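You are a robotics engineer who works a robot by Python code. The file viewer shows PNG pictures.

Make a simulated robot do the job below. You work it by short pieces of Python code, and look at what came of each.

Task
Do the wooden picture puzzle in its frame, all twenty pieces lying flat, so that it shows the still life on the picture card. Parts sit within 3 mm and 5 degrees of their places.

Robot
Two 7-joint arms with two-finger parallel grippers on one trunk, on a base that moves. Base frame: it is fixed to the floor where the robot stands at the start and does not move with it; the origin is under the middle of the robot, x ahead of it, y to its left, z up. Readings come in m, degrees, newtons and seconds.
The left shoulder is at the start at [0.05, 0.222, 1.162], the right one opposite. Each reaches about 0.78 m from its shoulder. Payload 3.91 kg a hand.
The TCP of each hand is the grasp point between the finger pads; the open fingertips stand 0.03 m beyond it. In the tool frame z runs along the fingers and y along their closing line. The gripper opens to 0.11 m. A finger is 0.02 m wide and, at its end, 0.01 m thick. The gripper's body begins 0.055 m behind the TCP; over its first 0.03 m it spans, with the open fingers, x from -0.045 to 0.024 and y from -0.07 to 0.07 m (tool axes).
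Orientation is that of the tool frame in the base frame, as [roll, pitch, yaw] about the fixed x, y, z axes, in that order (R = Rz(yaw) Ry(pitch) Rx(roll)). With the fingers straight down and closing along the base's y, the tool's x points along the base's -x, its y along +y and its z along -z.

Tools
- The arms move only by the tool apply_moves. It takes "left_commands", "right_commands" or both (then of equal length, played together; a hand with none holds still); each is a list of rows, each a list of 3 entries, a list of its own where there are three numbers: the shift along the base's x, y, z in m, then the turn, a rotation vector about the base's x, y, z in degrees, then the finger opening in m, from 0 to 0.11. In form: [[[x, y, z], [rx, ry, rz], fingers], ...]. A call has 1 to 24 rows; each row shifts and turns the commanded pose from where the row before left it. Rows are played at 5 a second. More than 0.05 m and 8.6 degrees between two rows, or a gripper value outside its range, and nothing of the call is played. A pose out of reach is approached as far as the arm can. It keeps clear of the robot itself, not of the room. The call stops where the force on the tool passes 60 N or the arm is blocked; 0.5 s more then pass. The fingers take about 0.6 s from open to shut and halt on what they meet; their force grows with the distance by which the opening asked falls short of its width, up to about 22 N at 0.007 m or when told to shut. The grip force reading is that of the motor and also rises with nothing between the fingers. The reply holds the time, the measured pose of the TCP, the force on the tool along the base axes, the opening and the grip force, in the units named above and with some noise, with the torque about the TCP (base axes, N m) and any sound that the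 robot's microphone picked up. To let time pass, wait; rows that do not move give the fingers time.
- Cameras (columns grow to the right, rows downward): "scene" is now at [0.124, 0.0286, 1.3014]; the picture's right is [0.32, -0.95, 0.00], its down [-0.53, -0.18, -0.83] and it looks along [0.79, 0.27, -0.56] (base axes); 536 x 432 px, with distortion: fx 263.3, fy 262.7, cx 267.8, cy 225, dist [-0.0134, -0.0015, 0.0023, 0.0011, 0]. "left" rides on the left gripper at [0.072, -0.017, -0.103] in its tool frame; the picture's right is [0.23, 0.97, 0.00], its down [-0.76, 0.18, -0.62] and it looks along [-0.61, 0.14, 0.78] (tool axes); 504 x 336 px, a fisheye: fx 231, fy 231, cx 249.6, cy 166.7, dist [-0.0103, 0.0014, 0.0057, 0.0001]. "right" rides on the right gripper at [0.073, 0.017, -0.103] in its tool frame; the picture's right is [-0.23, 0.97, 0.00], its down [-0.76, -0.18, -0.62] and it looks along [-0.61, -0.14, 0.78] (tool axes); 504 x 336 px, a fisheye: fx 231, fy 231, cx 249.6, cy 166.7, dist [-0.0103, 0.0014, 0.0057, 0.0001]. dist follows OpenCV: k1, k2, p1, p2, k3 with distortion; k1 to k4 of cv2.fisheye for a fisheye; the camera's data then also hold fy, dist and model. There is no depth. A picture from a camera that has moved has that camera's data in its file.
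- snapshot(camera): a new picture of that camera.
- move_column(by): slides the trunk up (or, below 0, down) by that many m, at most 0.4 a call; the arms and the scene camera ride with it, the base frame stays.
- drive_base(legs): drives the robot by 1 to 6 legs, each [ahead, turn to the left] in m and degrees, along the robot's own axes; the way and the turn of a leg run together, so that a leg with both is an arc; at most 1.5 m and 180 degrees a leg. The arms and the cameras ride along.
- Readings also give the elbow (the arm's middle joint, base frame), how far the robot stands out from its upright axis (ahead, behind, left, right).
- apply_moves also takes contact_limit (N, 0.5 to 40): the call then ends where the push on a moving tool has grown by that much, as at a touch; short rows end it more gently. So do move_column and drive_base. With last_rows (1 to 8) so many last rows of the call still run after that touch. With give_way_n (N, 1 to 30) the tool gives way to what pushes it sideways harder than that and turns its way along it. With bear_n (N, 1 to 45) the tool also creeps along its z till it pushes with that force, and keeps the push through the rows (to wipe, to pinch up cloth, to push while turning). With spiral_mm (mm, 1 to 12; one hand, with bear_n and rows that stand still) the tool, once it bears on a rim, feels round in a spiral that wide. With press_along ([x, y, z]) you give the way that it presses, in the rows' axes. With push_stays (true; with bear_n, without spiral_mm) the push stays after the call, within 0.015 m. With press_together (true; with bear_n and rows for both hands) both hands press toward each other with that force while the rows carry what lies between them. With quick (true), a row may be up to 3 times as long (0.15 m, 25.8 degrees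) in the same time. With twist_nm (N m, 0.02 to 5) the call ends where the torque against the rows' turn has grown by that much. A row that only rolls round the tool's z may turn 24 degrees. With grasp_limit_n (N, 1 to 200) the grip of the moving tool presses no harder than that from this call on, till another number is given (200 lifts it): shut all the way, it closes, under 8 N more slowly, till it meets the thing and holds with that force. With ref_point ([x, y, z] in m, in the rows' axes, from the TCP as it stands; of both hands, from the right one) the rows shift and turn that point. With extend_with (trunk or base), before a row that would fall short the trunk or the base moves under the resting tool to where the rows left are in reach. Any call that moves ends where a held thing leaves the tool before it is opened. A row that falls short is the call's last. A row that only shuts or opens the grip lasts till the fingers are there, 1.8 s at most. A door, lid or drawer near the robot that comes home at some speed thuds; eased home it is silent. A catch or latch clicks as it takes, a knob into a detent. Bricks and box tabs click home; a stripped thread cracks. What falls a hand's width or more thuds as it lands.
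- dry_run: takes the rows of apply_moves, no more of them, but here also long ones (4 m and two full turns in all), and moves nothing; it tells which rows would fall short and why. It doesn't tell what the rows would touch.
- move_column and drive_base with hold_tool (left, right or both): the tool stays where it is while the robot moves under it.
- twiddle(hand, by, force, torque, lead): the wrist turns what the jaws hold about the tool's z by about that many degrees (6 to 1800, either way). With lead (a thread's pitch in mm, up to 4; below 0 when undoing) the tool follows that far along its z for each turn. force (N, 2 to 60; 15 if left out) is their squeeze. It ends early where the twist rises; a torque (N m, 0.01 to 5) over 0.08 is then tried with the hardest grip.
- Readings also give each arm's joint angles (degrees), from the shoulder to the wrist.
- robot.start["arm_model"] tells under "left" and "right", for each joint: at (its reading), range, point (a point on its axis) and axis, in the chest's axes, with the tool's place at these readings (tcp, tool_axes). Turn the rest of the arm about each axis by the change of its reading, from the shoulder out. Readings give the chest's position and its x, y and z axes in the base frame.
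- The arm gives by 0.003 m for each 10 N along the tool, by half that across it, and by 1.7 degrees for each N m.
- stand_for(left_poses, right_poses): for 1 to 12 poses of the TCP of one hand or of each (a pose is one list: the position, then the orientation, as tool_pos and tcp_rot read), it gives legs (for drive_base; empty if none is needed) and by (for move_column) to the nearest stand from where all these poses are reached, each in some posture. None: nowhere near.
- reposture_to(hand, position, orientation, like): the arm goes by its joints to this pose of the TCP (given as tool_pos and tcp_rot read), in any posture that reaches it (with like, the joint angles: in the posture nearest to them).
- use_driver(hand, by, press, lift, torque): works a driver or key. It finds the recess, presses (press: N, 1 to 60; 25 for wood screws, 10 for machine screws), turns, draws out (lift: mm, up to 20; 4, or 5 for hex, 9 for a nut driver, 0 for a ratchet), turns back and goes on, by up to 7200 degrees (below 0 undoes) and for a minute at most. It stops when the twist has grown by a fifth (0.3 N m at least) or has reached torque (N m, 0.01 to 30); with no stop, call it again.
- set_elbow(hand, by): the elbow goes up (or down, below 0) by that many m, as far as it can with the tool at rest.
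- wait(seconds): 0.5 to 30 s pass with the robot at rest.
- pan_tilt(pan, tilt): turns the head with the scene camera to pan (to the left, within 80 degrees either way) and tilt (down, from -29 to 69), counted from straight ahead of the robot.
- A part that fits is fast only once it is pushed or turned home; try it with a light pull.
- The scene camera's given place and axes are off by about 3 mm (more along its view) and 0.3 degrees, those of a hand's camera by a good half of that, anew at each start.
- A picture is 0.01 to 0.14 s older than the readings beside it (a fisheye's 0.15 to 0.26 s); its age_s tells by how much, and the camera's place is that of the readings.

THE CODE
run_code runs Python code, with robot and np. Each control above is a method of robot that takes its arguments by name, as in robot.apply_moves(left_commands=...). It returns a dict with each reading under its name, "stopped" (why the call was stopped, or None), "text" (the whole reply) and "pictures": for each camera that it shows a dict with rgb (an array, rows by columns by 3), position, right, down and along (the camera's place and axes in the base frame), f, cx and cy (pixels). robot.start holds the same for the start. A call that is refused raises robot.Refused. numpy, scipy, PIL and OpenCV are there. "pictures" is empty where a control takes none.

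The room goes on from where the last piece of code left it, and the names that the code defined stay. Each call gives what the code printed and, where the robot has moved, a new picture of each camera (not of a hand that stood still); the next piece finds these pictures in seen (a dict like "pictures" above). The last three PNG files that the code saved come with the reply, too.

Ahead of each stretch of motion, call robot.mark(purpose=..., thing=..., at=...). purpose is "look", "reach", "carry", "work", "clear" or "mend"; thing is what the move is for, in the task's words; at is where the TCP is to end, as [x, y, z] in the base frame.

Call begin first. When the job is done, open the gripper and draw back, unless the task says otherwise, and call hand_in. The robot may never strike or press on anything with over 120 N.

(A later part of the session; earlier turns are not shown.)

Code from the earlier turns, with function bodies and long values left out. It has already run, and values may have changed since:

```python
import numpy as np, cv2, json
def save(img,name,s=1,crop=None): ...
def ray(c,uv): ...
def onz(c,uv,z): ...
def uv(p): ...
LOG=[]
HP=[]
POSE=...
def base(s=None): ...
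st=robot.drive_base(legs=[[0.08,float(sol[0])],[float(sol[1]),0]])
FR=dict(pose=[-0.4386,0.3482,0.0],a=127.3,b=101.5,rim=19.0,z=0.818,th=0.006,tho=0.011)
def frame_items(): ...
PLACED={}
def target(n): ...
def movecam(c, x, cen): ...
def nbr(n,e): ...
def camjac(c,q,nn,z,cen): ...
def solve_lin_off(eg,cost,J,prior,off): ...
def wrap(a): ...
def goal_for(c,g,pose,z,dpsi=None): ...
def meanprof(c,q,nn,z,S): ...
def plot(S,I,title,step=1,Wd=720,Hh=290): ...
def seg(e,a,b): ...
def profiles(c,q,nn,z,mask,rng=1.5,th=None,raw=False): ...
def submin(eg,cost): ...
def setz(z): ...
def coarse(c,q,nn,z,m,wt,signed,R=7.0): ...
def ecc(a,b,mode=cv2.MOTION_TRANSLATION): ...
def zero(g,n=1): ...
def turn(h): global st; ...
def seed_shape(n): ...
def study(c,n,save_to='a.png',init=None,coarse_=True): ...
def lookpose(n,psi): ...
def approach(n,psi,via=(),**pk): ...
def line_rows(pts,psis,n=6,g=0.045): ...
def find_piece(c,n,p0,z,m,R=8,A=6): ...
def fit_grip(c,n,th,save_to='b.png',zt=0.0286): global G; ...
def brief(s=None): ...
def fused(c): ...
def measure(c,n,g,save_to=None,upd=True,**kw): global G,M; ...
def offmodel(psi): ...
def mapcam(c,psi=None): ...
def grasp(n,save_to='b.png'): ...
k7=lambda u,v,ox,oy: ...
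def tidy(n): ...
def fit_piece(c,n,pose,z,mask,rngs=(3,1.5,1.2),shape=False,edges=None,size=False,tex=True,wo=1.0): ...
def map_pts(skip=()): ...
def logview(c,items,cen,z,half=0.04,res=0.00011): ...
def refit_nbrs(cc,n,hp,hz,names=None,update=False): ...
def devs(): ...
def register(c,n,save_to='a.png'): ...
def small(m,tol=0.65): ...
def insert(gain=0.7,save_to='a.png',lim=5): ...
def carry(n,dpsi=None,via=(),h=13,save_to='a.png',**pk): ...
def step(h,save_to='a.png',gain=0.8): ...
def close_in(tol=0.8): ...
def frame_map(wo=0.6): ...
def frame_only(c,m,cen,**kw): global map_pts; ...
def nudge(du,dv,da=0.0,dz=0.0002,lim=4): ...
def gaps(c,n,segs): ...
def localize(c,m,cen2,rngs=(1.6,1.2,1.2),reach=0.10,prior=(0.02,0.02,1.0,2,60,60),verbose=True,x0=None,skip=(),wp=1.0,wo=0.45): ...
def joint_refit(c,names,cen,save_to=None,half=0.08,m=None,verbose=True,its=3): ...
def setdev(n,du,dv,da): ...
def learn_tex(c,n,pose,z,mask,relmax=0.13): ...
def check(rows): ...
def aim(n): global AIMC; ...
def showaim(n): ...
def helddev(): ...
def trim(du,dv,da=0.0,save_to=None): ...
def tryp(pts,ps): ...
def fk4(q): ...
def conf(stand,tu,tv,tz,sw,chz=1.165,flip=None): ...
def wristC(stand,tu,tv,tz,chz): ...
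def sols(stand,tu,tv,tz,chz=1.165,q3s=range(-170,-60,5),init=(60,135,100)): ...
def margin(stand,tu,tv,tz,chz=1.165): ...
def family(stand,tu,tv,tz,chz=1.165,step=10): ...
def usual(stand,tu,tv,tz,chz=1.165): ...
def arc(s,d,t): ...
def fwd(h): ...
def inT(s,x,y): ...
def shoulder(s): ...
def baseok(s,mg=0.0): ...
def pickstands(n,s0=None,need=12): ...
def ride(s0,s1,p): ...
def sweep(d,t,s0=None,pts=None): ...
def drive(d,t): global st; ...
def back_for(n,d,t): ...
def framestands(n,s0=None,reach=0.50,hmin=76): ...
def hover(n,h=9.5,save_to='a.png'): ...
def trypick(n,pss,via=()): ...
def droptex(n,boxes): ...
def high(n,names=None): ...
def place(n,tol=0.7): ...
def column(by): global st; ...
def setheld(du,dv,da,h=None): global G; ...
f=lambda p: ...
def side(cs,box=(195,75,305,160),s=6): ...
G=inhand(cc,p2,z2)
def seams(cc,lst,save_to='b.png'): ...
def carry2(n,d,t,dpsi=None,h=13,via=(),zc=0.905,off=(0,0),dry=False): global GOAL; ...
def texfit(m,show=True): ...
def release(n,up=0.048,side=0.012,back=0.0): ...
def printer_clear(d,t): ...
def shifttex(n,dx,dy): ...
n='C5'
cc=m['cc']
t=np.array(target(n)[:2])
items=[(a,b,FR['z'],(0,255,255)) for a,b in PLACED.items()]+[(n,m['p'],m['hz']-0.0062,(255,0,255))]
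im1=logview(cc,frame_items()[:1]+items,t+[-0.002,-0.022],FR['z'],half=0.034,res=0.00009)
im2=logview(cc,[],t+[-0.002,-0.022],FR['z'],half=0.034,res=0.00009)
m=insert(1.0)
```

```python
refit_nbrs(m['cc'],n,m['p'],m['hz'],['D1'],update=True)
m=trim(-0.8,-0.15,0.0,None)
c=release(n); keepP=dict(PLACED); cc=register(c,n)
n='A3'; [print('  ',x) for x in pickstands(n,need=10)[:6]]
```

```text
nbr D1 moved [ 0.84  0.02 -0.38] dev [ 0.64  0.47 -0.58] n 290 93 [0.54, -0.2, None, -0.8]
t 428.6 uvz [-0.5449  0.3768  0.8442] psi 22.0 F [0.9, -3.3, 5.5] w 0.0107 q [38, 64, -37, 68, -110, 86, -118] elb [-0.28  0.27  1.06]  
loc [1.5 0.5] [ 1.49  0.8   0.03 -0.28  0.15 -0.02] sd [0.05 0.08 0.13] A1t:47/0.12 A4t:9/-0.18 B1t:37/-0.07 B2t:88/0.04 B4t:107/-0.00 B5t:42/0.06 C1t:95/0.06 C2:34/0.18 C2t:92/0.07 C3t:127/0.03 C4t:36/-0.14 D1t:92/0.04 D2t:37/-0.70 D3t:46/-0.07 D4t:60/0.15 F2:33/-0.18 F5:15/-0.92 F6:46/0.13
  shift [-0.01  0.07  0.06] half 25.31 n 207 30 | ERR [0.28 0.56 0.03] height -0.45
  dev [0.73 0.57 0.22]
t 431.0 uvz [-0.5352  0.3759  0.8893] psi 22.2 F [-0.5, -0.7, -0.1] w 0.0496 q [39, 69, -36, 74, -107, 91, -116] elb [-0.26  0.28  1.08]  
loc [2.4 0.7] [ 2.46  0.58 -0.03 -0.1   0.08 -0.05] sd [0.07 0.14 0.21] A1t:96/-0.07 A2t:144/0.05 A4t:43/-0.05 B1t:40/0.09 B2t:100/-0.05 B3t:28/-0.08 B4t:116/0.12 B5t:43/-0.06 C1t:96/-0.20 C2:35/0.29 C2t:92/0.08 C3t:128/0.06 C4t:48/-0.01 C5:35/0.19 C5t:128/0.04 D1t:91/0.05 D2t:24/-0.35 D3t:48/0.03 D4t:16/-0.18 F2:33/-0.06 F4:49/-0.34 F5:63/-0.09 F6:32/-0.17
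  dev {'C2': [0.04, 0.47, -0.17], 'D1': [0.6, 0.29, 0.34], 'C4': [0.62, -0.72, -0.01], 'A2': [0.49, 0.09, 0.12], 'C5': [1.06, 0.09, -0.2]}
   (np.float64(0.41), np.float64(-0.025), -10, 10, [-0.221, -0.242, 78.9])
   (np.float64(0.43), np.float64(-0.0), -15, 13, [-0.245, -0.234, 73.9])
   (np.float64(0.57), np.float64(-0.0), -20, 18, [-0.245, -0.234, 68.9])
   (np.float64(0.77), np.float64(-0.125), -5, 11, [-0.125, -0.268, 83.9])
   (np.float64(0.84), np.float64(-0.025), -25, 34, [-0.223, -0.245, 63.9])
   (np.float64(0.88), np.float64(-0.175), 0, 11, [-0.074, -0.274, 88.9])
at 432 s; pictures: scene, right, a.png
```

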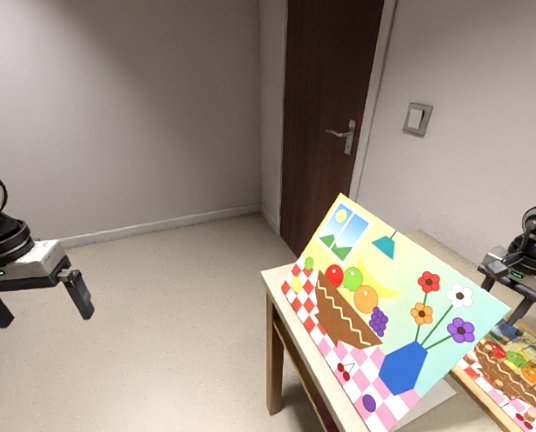

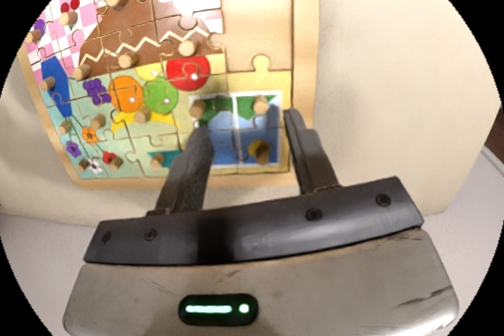

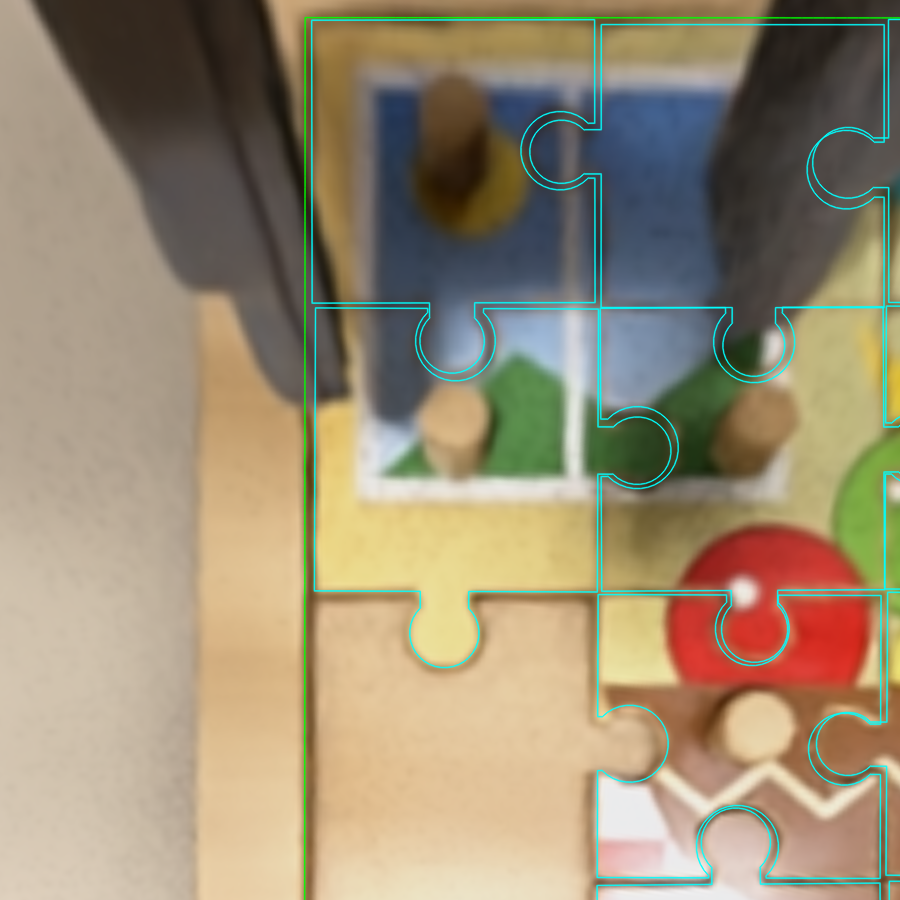

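```python
for b,v in dict(C2=(-0.2,0.55,-0.2),D1=(0.55,0.35,0.0),C4=(0.52,-0.1,0.0),A2=(0.48,0.0,0.1),C5=(0.9,0.3,0.0)).items(): setdev(b,*v)
d,t=-0.03,-12
s=arc(base(),d,t); print(usual(s,*POSE[n][:2],0.885),np.linalg.norm(shoulder(s)-target(n)[:2])); sweep(d,t)
back_for(n,d,t)
via=[(-0.1,0.38,0.905),(0.12,0.32,0.90)]
trypick(n,(-157,),via)
c=approach(n,-157,via=via); p,z=study(c,n,'b.png')
```

```text
13 0.5090651305080561
   [-0.238 -0.236 85.9  ] True {'hand': [-0.5, 0.39], 'elb': [-0.23, 0.28], 'left': [-0.74, -0.39]}
   [-0.23  -0.238 82.9  ] True {'hand': [-0.46, 0.4], 'elb': [-0.2, 0.28], 'left': [-0.74, -0.37]}
   [-0.223 -0.241 79.9  ] True {'hand': [-0.41, 0.41], 'elb': [-0.16, 0.27], 'left': [-0.74, -0.34]}
   [-0.217 -0.244 76.9  ] True {'hand': [-0.37, 0.41], 'elb': [-0.13, 0.26], 'left': [-0.74, -0.32]}
t 432.9 uvz [-0.3766  0.4133  0.8892] psi 10.5 F [0.4, -0.6, -0.3] w 0.0496 q [39, 69, -36, 74, -107, 91, -116] elb [-0.13  0.26  1.08]  
   base [-0.2179 -0.2449 77.3   ] wanted [-0.2166 -0.2436 76.9   ] None
-157 22 every row is in reach
t 438.1 uvz [0.2364 0.2967 0.8818] psi -157.0 F [-0.1, 0.2, 0.2] w 0.0454 q [57, 128, -140, 62, -15, 49, -54] elb [0.08 0.13 1.25]  
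  study A3 [  0.2251   0.3187 183.8339] z 0.8172 n 284 mad 0.11 [-0.05, 0.26, -0.04, 0.07] tex 136 {0: [-1.9, 5.6, 6.5], 1: [2.0, 7.3, 6.1], 3: [-0.5, 6.8, 5.6]}
     mate 0 C2 [-1.3  6.8  5.7]
     mate 1 C5 [2.  6.2 7.4]
at 439 s; pictures: scene, right, left, b.png
```

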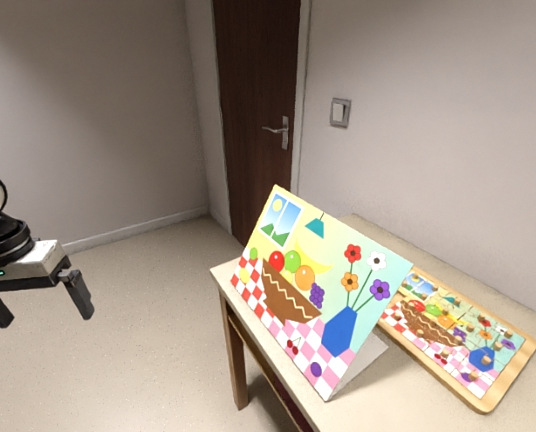

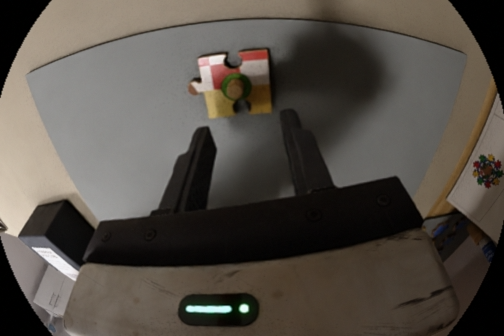

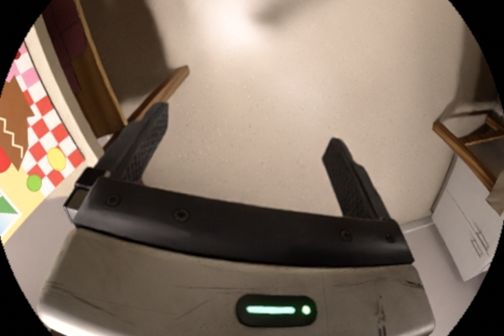

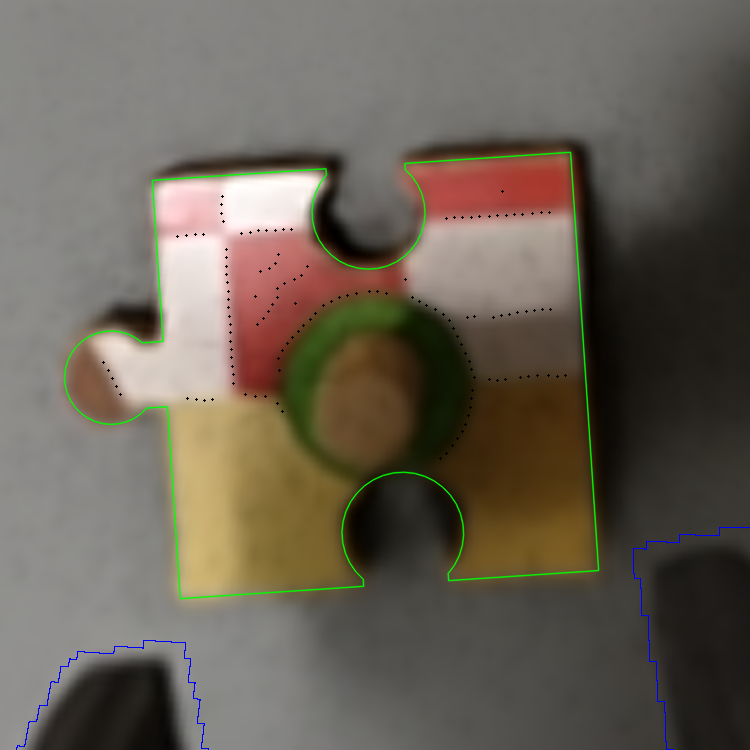

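```python
droptex(n,[(248,248,312,330),(462,305,560,322),(495,185,510,198)]); shifttex(n,0,0.3)
pg=grasp(n)
d=wrap(target(n)[2]-pg[2]); d=d if d>0 else d+360; print('dpsi',d)
m=carry(n,dpsi=d,via=[(0.03,0.37,0.905),(-0.2,0.43,0.905)],h=12)
refit_nbrs(m['cc'],n,m['p'],m['hz'],['C2','D2','D1','C5']); showaim(n); print(helddev()); texfit(m)
```

```text
tex 107
t 441.7 uvz [0.2276 0.3144 0.8452] psi -156.9 F [-0.1, -0.1, 0.9] w 0.0302 q [69, 127, -141, 57, -28, 50, -47] elb [0.08 0.13 1.21] stopped in row 11 (right hand): the force on the tool changed by as much as 
  grasp touched True dz -1.0
t 442.7 uvz [0.228  0.3154 0.8469] psi -156.9 F [-0.3, 0.6, -1.2] w 0.0102 q [69, 126, -141, 57, -28, 50, -47] elb [0.08 0.13 1.21]  
  G [ 3.37 -2.48 29.2 ] theta 183.09 half 25.15 n 233 57 mad 0.12 [-0.18, None, 0.03, 0.02]
dpsi 176.88711276546286
t 449.7 uvz [-0.5466  0.3257  0.8573] psi 19.9 F [-0.6, -0.4, -0.5] w 0.0102 q [58, 42, -51, 60, -119, 91, -113] elb [-0.27  0.23  1.05]  
  reading-goal [-1.3 -0.4  0.5]
loc [2.  1.4] [ 2.08  1.7  -0.24 -0.09 -0.08  0.07] sd [0.05 0.07 0.13] A1t:85/0.01 A4t:49/0.09 A5t:46/-0.12 B1t:34/-0.05 B2t:85/-0.57 B3t:62/0.09 B4t:98/0.13 B5t:34/-0.26 C1t:66/-0.37 C2t:81/0.30 C3t:121/-0.04 D1t:72/0.09 D2:35/0.24 D2t:152/-0.14 D3t:51/-0.21 F2:34/0.02 F3:11/-0.02 F4:15/-0.88 F6:50/-0.09 F7:24/0.15
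  shift [-0.01 -0.16  0.02] half 25.15 n 232 57 | ERR [ 0.11  1.27 -0.25] height 11.96
     nbr C2 moved [ 0.36  0.16 -0.16] dev [ 0.16  0.71 -0.36] n 289 83 [-0.28, -0.81, None, 0.12]
     nbr D2 moved [-0.16 -0.2   0.29] dev [0.01 0.16 0.79] n 452 162 [0.2, -0.11, 0.09, 0.16]
     nbr D1 moved [ 0.13 -0.12 -0.1 ] dev [ 0.68  0.23 -0.1 ] n 221 74 [-0.17, -0.27, None, -0.48]
     nbr C5 moved [0. 0. 0.] dev [0.9 0.3 0. ] n 9 0 None
aim [ 0.23  0.32 -0.07] clearance 0.30
[ 0.33  1.59 -0.32]
  tex [ 0.36  1.48 -0.3 ] 57 0.08 | sized [ 0.36  1.48 -0.3 ] 25.15 | mixed [ 0.36  1.48 -0.3 ] [-0.13, None, 0.1, -0.41]
at 450 s; pictures: scene, right, b.png, a.png
```

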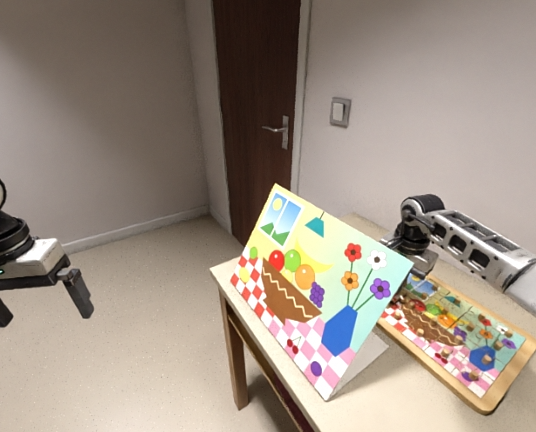

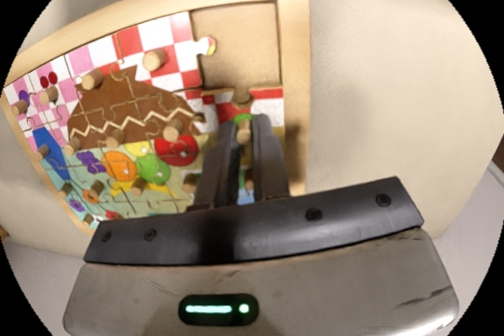

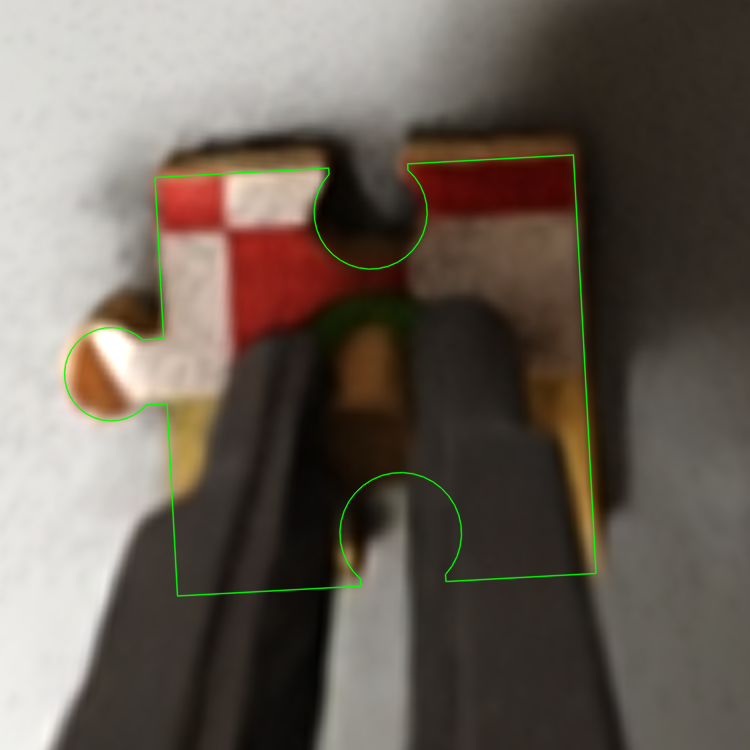

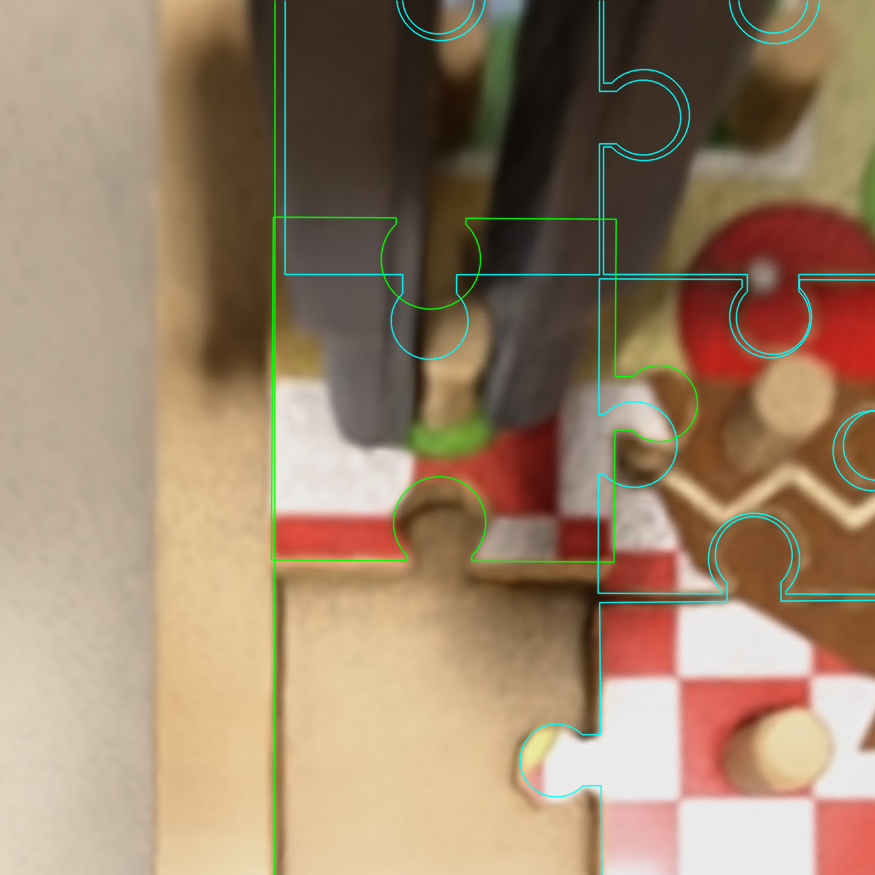

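```python
setdev('C2',0.0,0.65,-0.3); setdev('D2',0.08,0.25,0.65); m=measure(HP[-1],n,G,None,verbose=False); showaim(n)
m=step(7.8,gain=0.8); print(helddev())
if not small(m,0.9): m=step(min(7.8,m['h'])); print(helddev())
if small(m,0.9): m=insert(0.75); print('  dev',helddev()); refit_nbrs(m['cc'],n,m['p'],m['hz'],['D2','C2']); texfit(m)
```

```text
shift [-0.   -0.09 -0.02] half 25.15 n 230 57 | ERR [-0.03  1.11 -0.3 ] height 12.05
aim [ 0.31  0.37 -0.03] clearance 0.37
t 451.1 uvz [-0.5465  0.3251  0.8533] psi 20.3 F [0.2, -0.8, -0.4] w 0.0102 q [57, 41, -51, 60, -119, 91, -114] elb [-0.27  0.23  1.05]  
loc [2.3 1. ] [ 2.58  1.32 -0.36 -0.18 -0.07  0.11] sd [0.05 0.07 0.13] A1t:83/0.01 A4t:52/0.06 A5t:46/-0.08 B1t:34/-0.03 B2t:85/-0.51 B3t:55/0.02 B4t:99/0.09 B5t:27/0.09 C1t:63/-0.30 C2t:83/0.13 C3t:122/0.01 D1t:68/0.12 D2:35/0.16 D2t:151/-0.09 D3t:51/-0.05 F2:33/-0.02 F3:13/-0.22 F4:12/-0.60 F6:48/-0.06 F7:22/0.38
  shift [-0.02 -0.05  0.01] half 25.15 n 233 57 | ERR [0.31 0.28 0.23] height 8.08
  asked [ 0.01 -0.9  -4.25] got [ 0.34 -0.84 -3.97]
[0.62 0.64 0.19]
t 453.1 uvz [-0.548   0.324   0.8514] psi 20.0 F [0.0, 1.1, 0.1] w 0.0102 q [57, 41, -51, 59, -119, 90, -113] elb [-0.27  0.23  1.05] stopped in row 5 (right hand): the force on the tool changed by as much as  
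  sank 2.0 of 8.1
loc [2.3 1.7] [ 2.15  1.84  0.74 -0.22 -0.1   0.06] sd [0.05 0.07 0.13] A1t:79/-0.07 A4t:48/-0.05 A5t:44/-0.10 B1t:34/-0.03 B2t:83/-0.67 B3t:53/-0.03 B4t:98/0.12 B5t:21/0.36 C1t:64/-0.38 C2t:88/0.09 C3t:121/-0.07 D1t:72/0.15 D2:35/0.19 D2t:148/-0.06 D3t:51/-0.15 F2:32/0.04 F3:15/-0.08 F4:8/-1.06 F6:48/-0.17 F7:22/0.26
  shift [ 0.03 -0.07 -0.3 ] half 25.15 n 230 57 | ERR [-1.19 -0.   -0.28] height 7.07
  F [0.4, 0.4, 0.1] blocked True
  dev [-0.88  0.36 -0.32]
     nbr D2 moved [-0.09 -0.13  0.21] dev [-0.01  0.12  0.86] n 453 163 [-0.04, -0.0, 0.11, 0.15]
     nbr C2 moved [ 0.11  0.04 -0.14] dev [ 0.11  0.69 -0.44] n 288 87 [0.44, -0.11, None, -0.04]
  tex [-0.86  0.32 -0.51] 57 0.07 | sized [-0.86  0.32 -0.51] 25.15 | mixed [-0.86  0.32 -0.51] [-0.14, None, -0.05, -0.09]
at 454 s; pictures: scene, right, a.png
```

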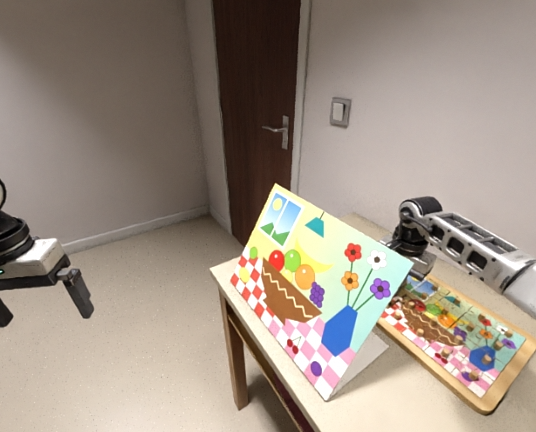

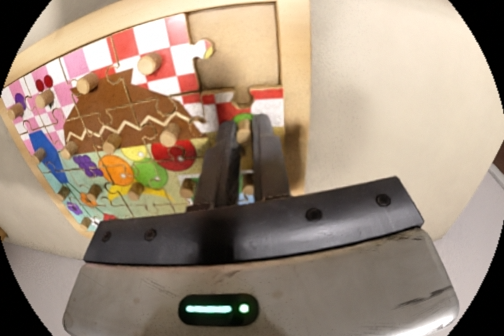

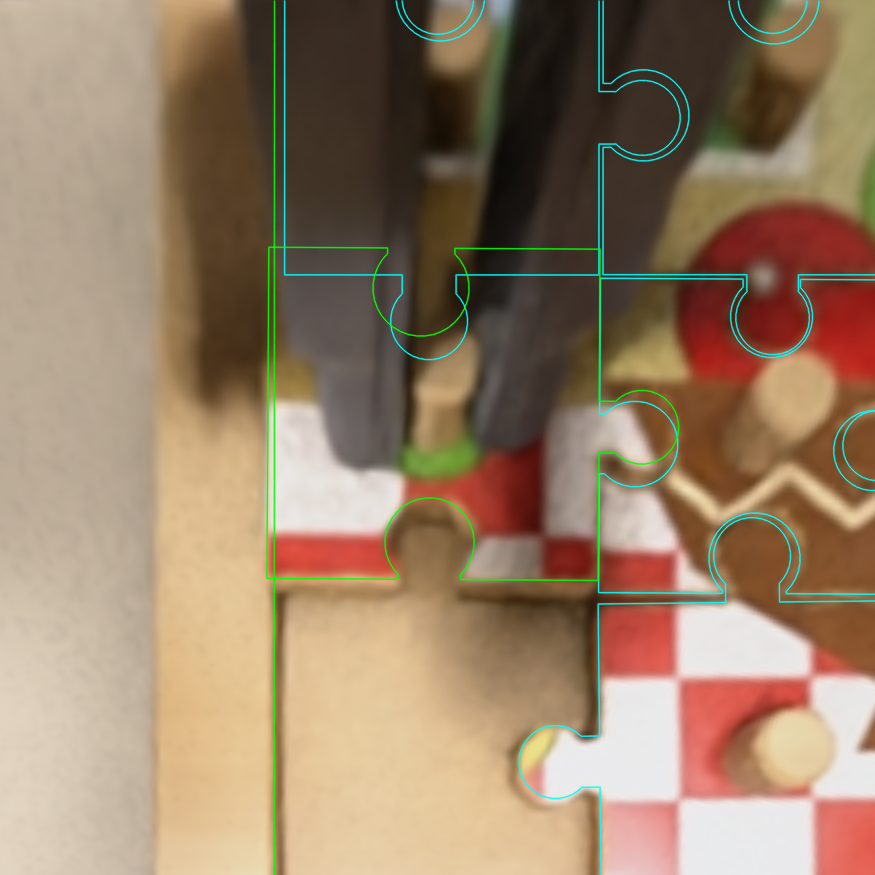

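```python
m=insert(0.8); print('  dev',helddev()); refit_nbrs(m['cc'],n,m['p'],m['hz'],['D2','C2']); texfit(m)
```

```text
t 455.2 uvz [-0.5478  0.3241  0.8514] psi 20.0 F [-0.1, -0.1, 0.6] w 0.0102 q [57, 41, -51, 59, -119, 90, -113] elb [-0.27  0.23  1.05] stopped in row 5 (right hand): the force on the tool changed by as much as  
  sank 0.0 of 7.1
loc [2.3 1.7] [ 2.2   1.86  0.72 -0.23 -0.08  0.05] sd [0.05 0.07 0.13] A1t:78/-0.10 A4t:48/-0.01 A5t:44/-0.14 B1t:34/-0.03 B2t:84/-0.93 B3t:52/0.00 B4t:97/0.13 B5t:20/0.50 C1t:63/-0.36 C2t:89/0.11 C3t:122/-0.05 D1t:71/0.11 D2:35/0.08 D2t:146/-0.06 D3t:51/-0.18 F2:32/-0.03 F3:15/-0.08 F4:8/-0.94 F6:48/-0.20 F7:22/0.22
  shift [ 0.02 -0.05 -0.19] half 25.15 n 230 57 | ERR [-0.98  0.07 -0.39] height 7.05
  F [0.4, 0.7, -0.2] blocked True
  dev [-0.68  0.43 -0.42]
     nbr D2 moved [-0.08 -0.12  0.21] dev [0.   0.13 0.86] n 452 162 [0.13, 0.0, 0.04, 0.13]
     nbr C2 moved [ 0.1   0.04 -0.17] dev [ 0.1   0.69 -0.47] n 288 87 [0.13, -0.02, None, 0.01]
  tex [-0.67  0.4  -0.54] 57 0.07 | sized [-0.67  0.4  -0.54] 25.15 | mixed [-0.67  0.4  -0.54] [0.49, None, -0.04, -0.12]
at 456 s; pictures: scene, a.png
```

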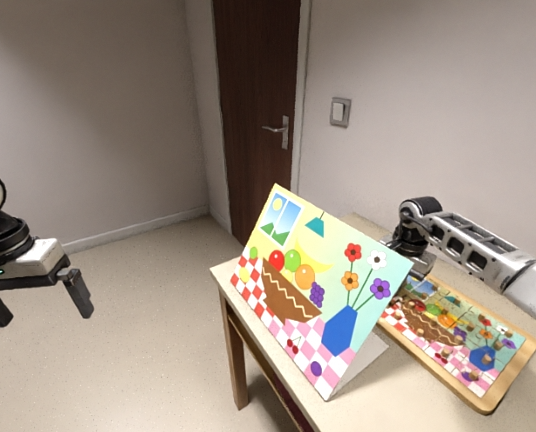

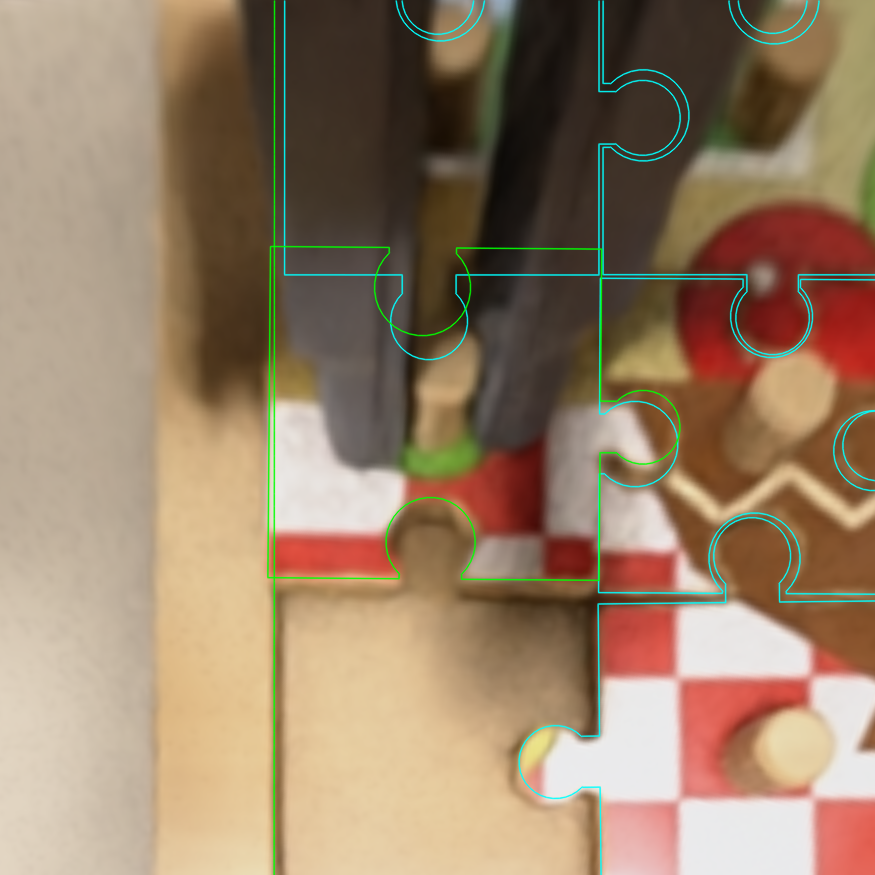

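```python
c=nudge(1.0,0.0,0.45,dz=0.0005); m=measure(c,n,G,'a.png'); print(helddev())
if small(m,0.6): m=insert(0.6); print('  dev',helddev()); refit_nbrs(m['cc'],n,m['p'],m['hz'],['D2','C2']); texfit(m)
```

```text
t 456.2 uvz [-0.5454  0.3256  0.8522] psi 20.6 F [-0.7, -0.2, 1.1] w 0.0102 q [57, 41, -51, 59, -118, 91, -114] elb [-0.27  0.23  1.05]  
loc [2.1 0.5] [ 2.12  0.89 -0.51 -0.2   0.    0.13] sd [0.05 0.07 0.13] A1t:79/-0.14 A4t:54/-0.01 A5t:46/-0.12 B1t:34/-0.03 B2t:87/-0.47 B3t:57/0.01 B4t:96/0.11 B5t:26/0.24 C1t:61/-0.21 C2t:86/0.08 C3t:122/0.00 D1t:68/0.13 D2:35/0.13 D2t:153/-0.07 D3t:50/0.00 F2:32/-0.04 F3:13/-0.15 F4:12/-0.65 F6:48/-0.11 F7:22/0.33
  shift [-0.14  0.14 -0.  ] half 25.32 n 236 57 | ERR [1.3  0.09 0.15] height 6.98
[1.61 0.45 0.12]
at 457 s; pictures: scene, a.png
```

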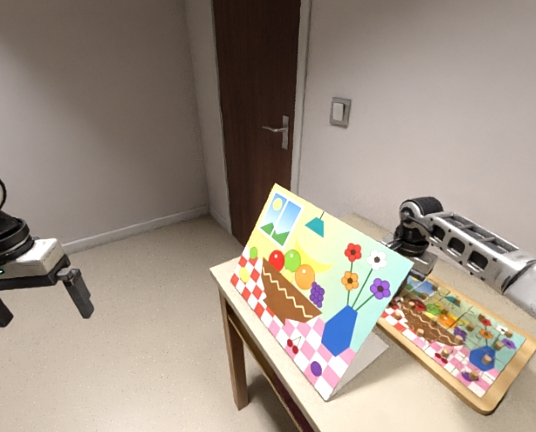

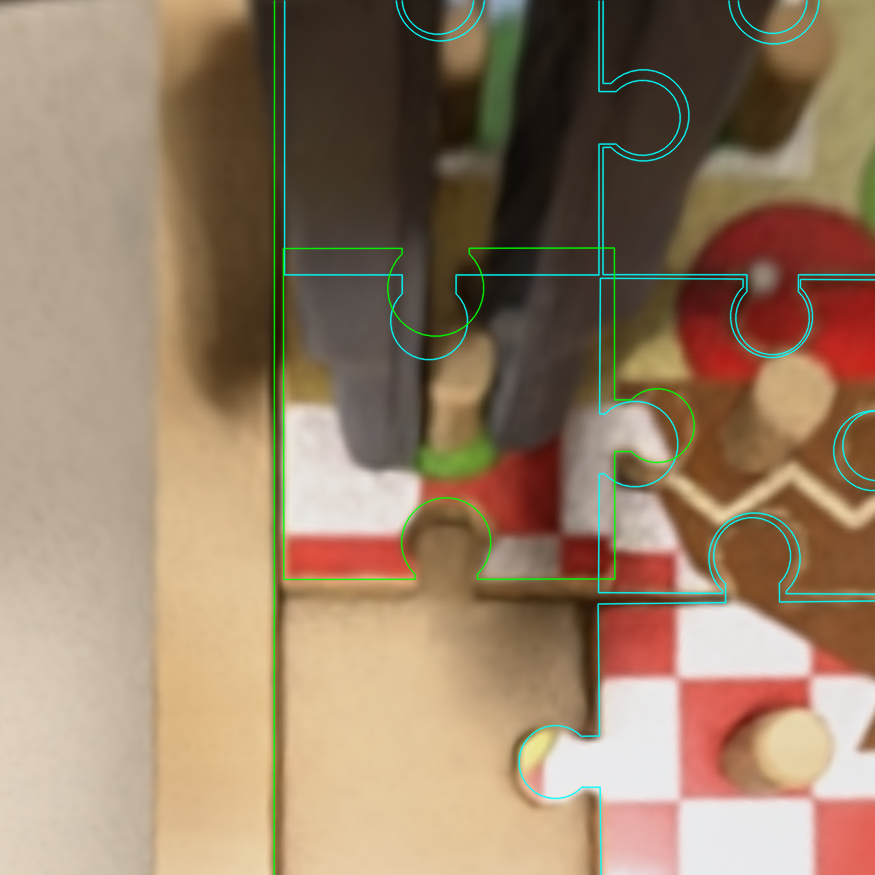

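```python
M['blocked']=False
m=insert(0.55); print('  dev',helddev()); refit_nbrs(m['cc'],n,m['p'],m['hz'],['D2','C2']); texfit(m)
```

```text
t 458.5 uvz [-0.546   0.3238  0.8506] psi 20.6 F [0.3, -0.3, -0.8] w 0.0102 q [58, 41, -51, 59, -118, 90, -114] elb [-0.27  0.23  1.05] stopped in row 6 (right hand): the force on the tool changed by as much as  
  sank 1.7 of 7.0
loc [1.8 1.5] [ 2.04  1.81  0.19 -0.2  -0.11  0.07] sd [0.05 0.07 0.13] A1t:81/-0.05 A4t:49/0.03 A5t:45/-0.14 B1t:34/-0.06 B2t:89/-0.80 B3t:50/-0.07 B4t:97/0.09 B5t:21/0.38 C1t:63/-0.41 C2t:91/0.15 C3t:119/-0.04 D1t:71/0.07 D2:35/0.21 D2t:149/-0.08 D3t:51/-0.10 F2:32/-0.11 F3:16/-0.06 F4:9/-0.68 F6:47/-0.13 F7:21/0.36
  shift [ 0.    0.05 -0.13] half 25.27 n 230 57 | ERR [ 0.36 -0.33  0.07] height 5.85
  F [0.8, 0.1, -0.8] blocked True
  dev [0.67 0.04 0.04]
     nbr D2 moved [-0.12 -0.09  0.2 ] dev [-0.04  0.16  0.85] n 450 162 [0.05, -0.07, 0.1, 0.15]
     nbr C2 moved [ 0.27 -0.15  0.35] dev [0.27 0.5  0.05] n 289 90 [-0.12, -0.16, None, -0.18]
  tex [ 0.77 -0.03  0.08] 57 0.08 | sized [ 0.77 -0.03  0.08] 25.15 | mixed [ 0.77 -0.03  0.08] [0.51, None, 0.29, 0.03]
at 459 s; pictures: scene, a.png
```

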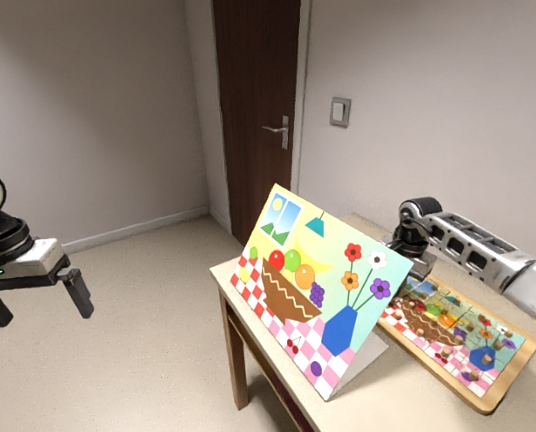

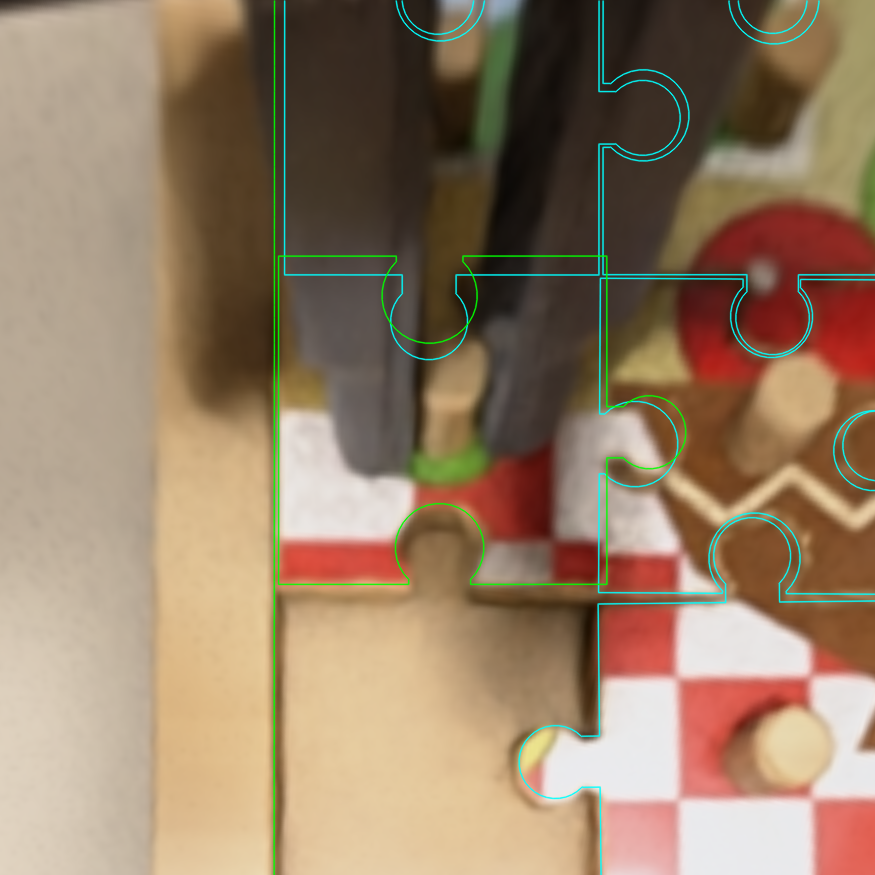

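```python
refit_nbrs(m['cc'],n,m['p'],m['hz'],['C2'],update=True); M['blocked']=False; showaim(n)
m=insert(0.5,lim=7); print('  dev',helddev()); refit_nbrs(m['cc'],n,m['p'],m['hz'],['D2','C2']); texfit(m)
```

```text
nbr C2 moved [ 0.27 -0.15  0.35] dev [0.27 0.5  0.05] n 289 90 [-0.12, -0.16, None, -0.18]
aim [ 0.45  0.29 -0.04] clearance 0.51
t 460.9 uvz [-0.5462  0.3247  0.8448] psi 20.5 F [1.6, -0.8, 3.7] w 0.0102 q [57, 41, -52, 58, -118, 90, -114] elb [-0.27  0.23  1.05]  
  sank 5.8 of 5.8
loc [2.1 1.5] [ 2.11  1.94  0.16 -0.25  0.05  0.12] sd [0.05 0.07 0.12] A1t:82/0.02 A4t:50/-0.04 A5t:44/-0.09 B1t:34/-0.02 B2t:85/-0.49 B3t:38/-0.06 B4t:97/0.15 B5t:15/0.41 C1t:58/-0.35 C2t:91/0.07 C3t:121/0.01 D1t:71/-0.03 D2:35/0.14 D2t:146/-0.07 D3t:51/-0.07 F2:31/-0.07 F3:11/-0.15 F6:45/-0.07 F7:17/0.13
  shift [-0.06  0.03 -0.17] half 25.29 n 236 57 | ERR [ 0.29  0.44 -0.04] height -0.29
  F [0.3, -0.6, 4.4] blocked False
  dev [ 0.74  0.73 -0.08]
     nbr D2 moved [-0.07 -0.06  0.12] dev [0.01 0.19 0.77] n 451 162 [0.37, 0.12, 0.09, 0.13]
     nbr C2 moved [ 0.12 -0.    0.04] dev [0.39 0.5  0.09] n 294 94 [-0.36, -0.52, None, -0.29]
  tex [ 0.86  0.66 -0.15] 57 0.08 | sized [ 0.86  0.66 -0.15] 25.15 | mixed [ 0.78  0.64 -0.12] [-0.38, None, 0.21, 0.61]
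at 461 s; pictures: scene, right, a.png
```

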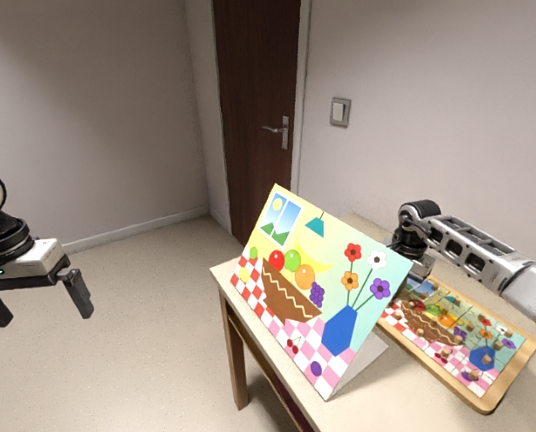

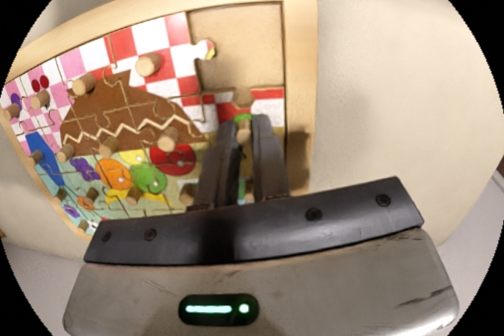

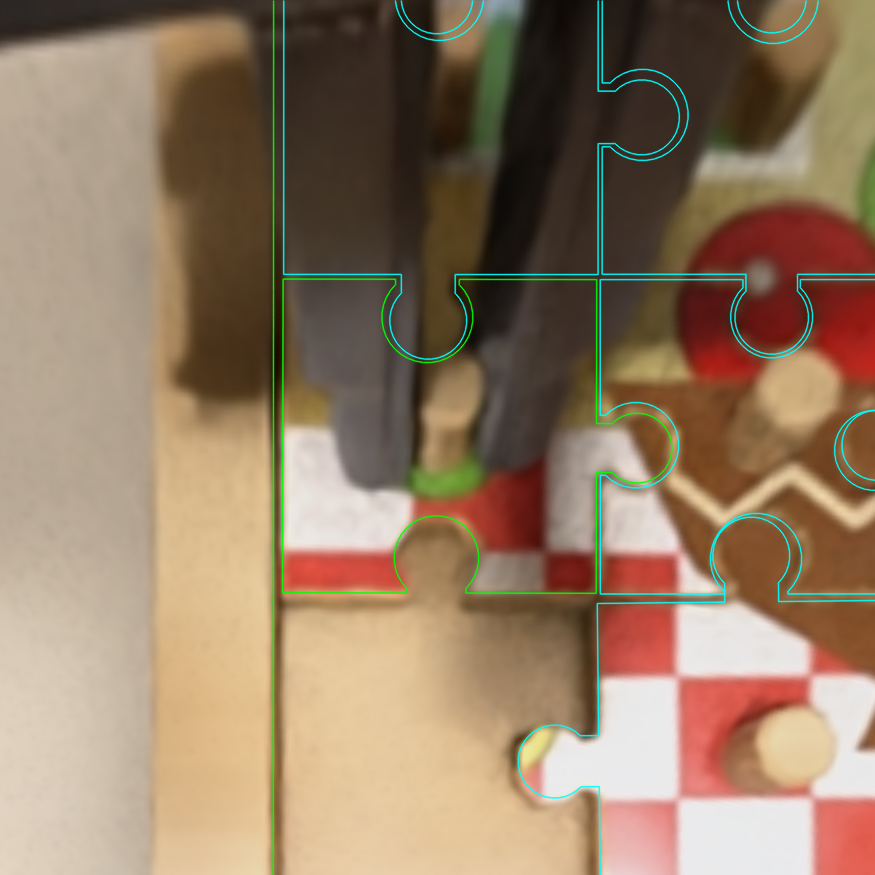

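```python
refit_nbrs(m['cc'],n,m['p'],m['hz'],['D2','C2'],update=True)
c=release(n,up=0.052,side=0.012,back=0.01); keepP=dict(PLACED); cc=register(c,n)
ia=[x['i'] for x in HP if x['tag']=='A5 high'][0]; ib=[x['i'] for x in HP if x['tag']=='A2 placed high'][0]
im=np.hstack([cv2.resize(np.clip(HP[i]['rgb'][0:220,0:200]*1.3,0,255).astype(np.uint8),None,fx=3,fy=3,interpolation=cv2.INTER_CUBIC) for i in (ia,ib)]); save(im,'b.png')
n='D5'; [print('  ',x) for x in pickstands(n)[:6]]
```

```text
nbr D2 moved [-0.07 -0.06  0.12] dev [0.01 0.19 0.77] n 451 162 [0.37, 0.12, 0.09, 0.13]
     nbr C2 moved [ 0.12 -0.    0.04] dev [0.39 0.5  0.09] n 294 94 [-0.36, -0.52, None, -0.29]
t 463.5 uvz [-0.5324  0.3349  0.8941] psi 20.6 F [-0.4, -0.8, 0.0] w 0.0498 q [60, 46, -50, 64, -116, 95, -113] elb [-0.26  0.24  1.07]  
loc [2.1 2.4] [ 2.1   2.35 -0.67 -0.28  0.09  0.05] sd [0.07 0.12 0.21] A1t:96/0.05 A2t:146/0.13 A3:35/0.32 A3t:102/-0.06 A4t:58/0.07 A5t:47/-0.23 B1t:35/0.11 B2t:92/-0.10 B3t:75/0.09 B4t:105/0.17 B5t:45/-0.04 C1t:94/-0.24 C2t:95/-0.00 C3t:120/0.11 C4t:49/0.12 C5t:134/-0.04 D1t:49/0.02 D2:30/0.23 D2t:157/0.01 D3t:39/0.12 F2:24/-0.13 F4:63/-0.50 F6:33/-0.17 F7:21/0.24
  dev {'C2': [0.45, 0.39, 0.14], 'D2': [-0.01, 0.27, 0.73], 'D1': [0.92, 0.06, -1.02], 'C5': [0.74, 0.32, -0.45], 'A3': [0.44, 0.29, -0.15]}
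   (np.float64(1.07), np.float64(-0.1), -20, 12, [-0.136, -0.302, 57.3])
   (np.float64(1.3), np.float64(-0.175), -15, 14, [-0.07, -0.338, 62.3])
   (np.float64(1.41), np.float64(-0.225), -10, 13, [-0.023, -0.356, 67.3])
   (np.float64(1.46), np.float64(-0.15), -25, 23, [-0.099, -0.335, 52.3])
   (np.float64(1.52), np.float64(-0.275), -5, 12, [0.027, -0.371, 72.3])
   (np.float64(1.75), np.float64(-0.35), 0, 12, [0.1, -0.391, 77.3])
at 464 s; pictures: scene, right, a.png, b.png
```

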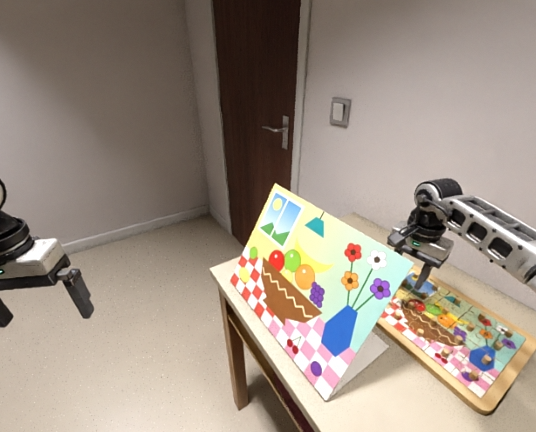

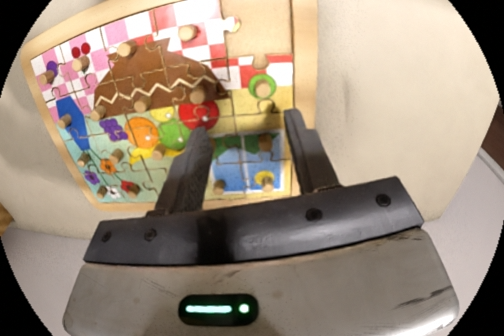

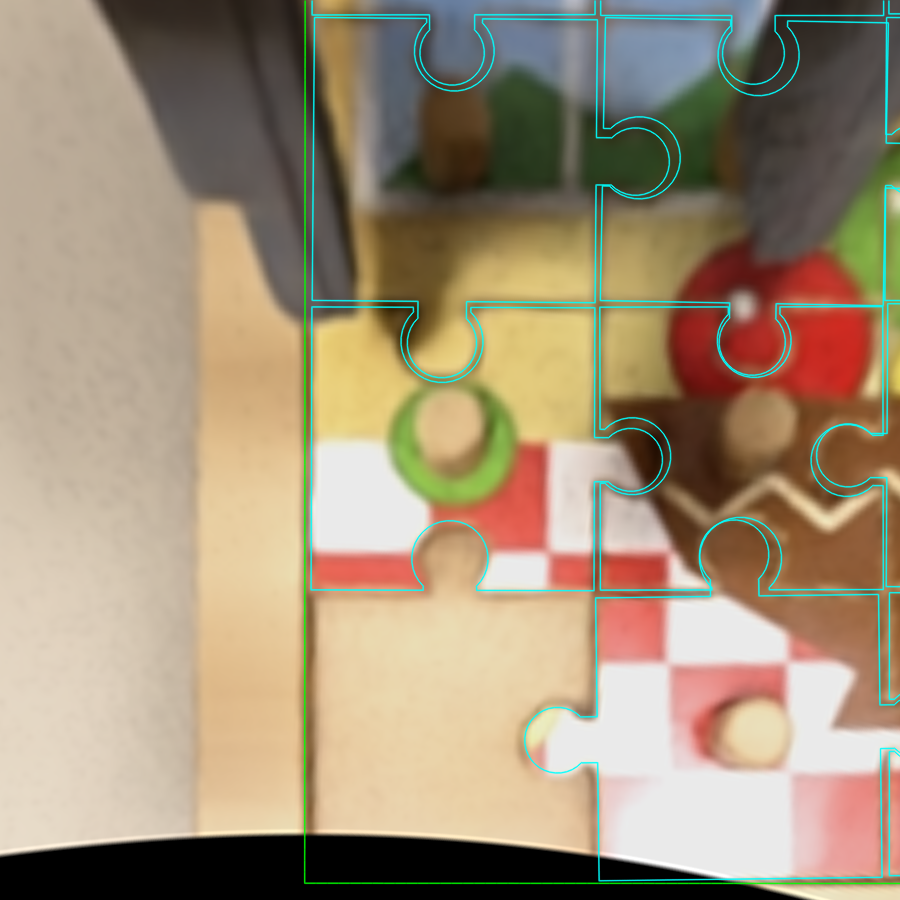

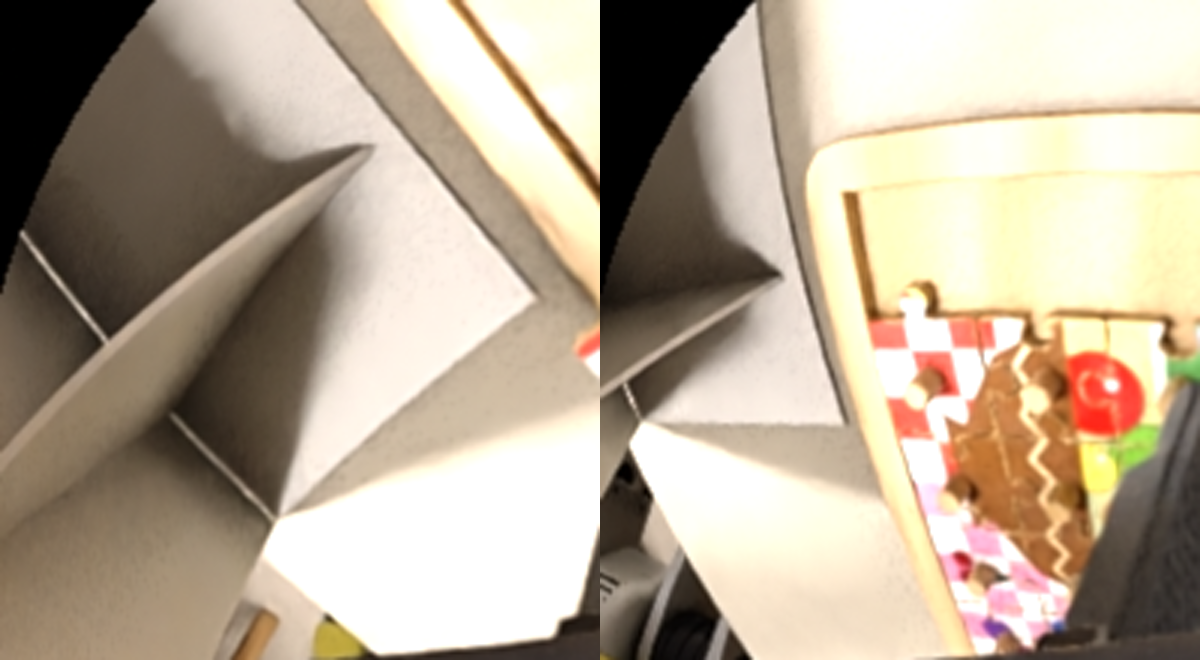

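```python
ca=HP[ia]; px=lambda x,y:np.array([(x+0.5)/3-0.5,(y+0.5)/3-0.5])
tip=onz(ca,px(372,147),0.812); root=onz(ca,px(172,412),0.812); print('tip',uv(tip),'root',uv(root),'corner',uv(onz(ca,px(537,297),0.812)))
d=(tip-root); d/=np.linalg.norm(d); nrm=np.array([-d[1],d[0],0])
for q in [(300,180),(200,252),(100,350),(5,455)]:
    V=ray(ca,px(*q)); t_=((tip-ca['position'])@nrm)/(V@nrm); P_=ca['position']+V*t_; print(np.round(uv(P_),3),round(P_[2],3))
```

```text
tip [-0.5346  0.1974] root [-0.5287  0.0383] corner [-0.4637  0.2098]
Traceback (most recent call last):
  File "code168", line 5, in <module>
    V=ray(ca,px(*q)); t_=((tip-ca['position'])@nrm)/(V@nrm); P_=ca['position']+V*t_; print(np.round(uv(P_),3),round(P_[2],3))
                                                                                                    ~~^^^^
  File "code5", line 9, in uv
    def uv(p): d=np.asarray(p)[...,:2]-M0; return np.stack([d@U,d@V],-1)
                                                                ~^~
ValueError: matmul: Input operand 1 has a mismatch in its core dimension 0, with gufunc signature (n?,k),(k,m?)->(n?,m?) (size 3 is different from 2)
at 464 s; pictures: none, as the robot has not moved
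```

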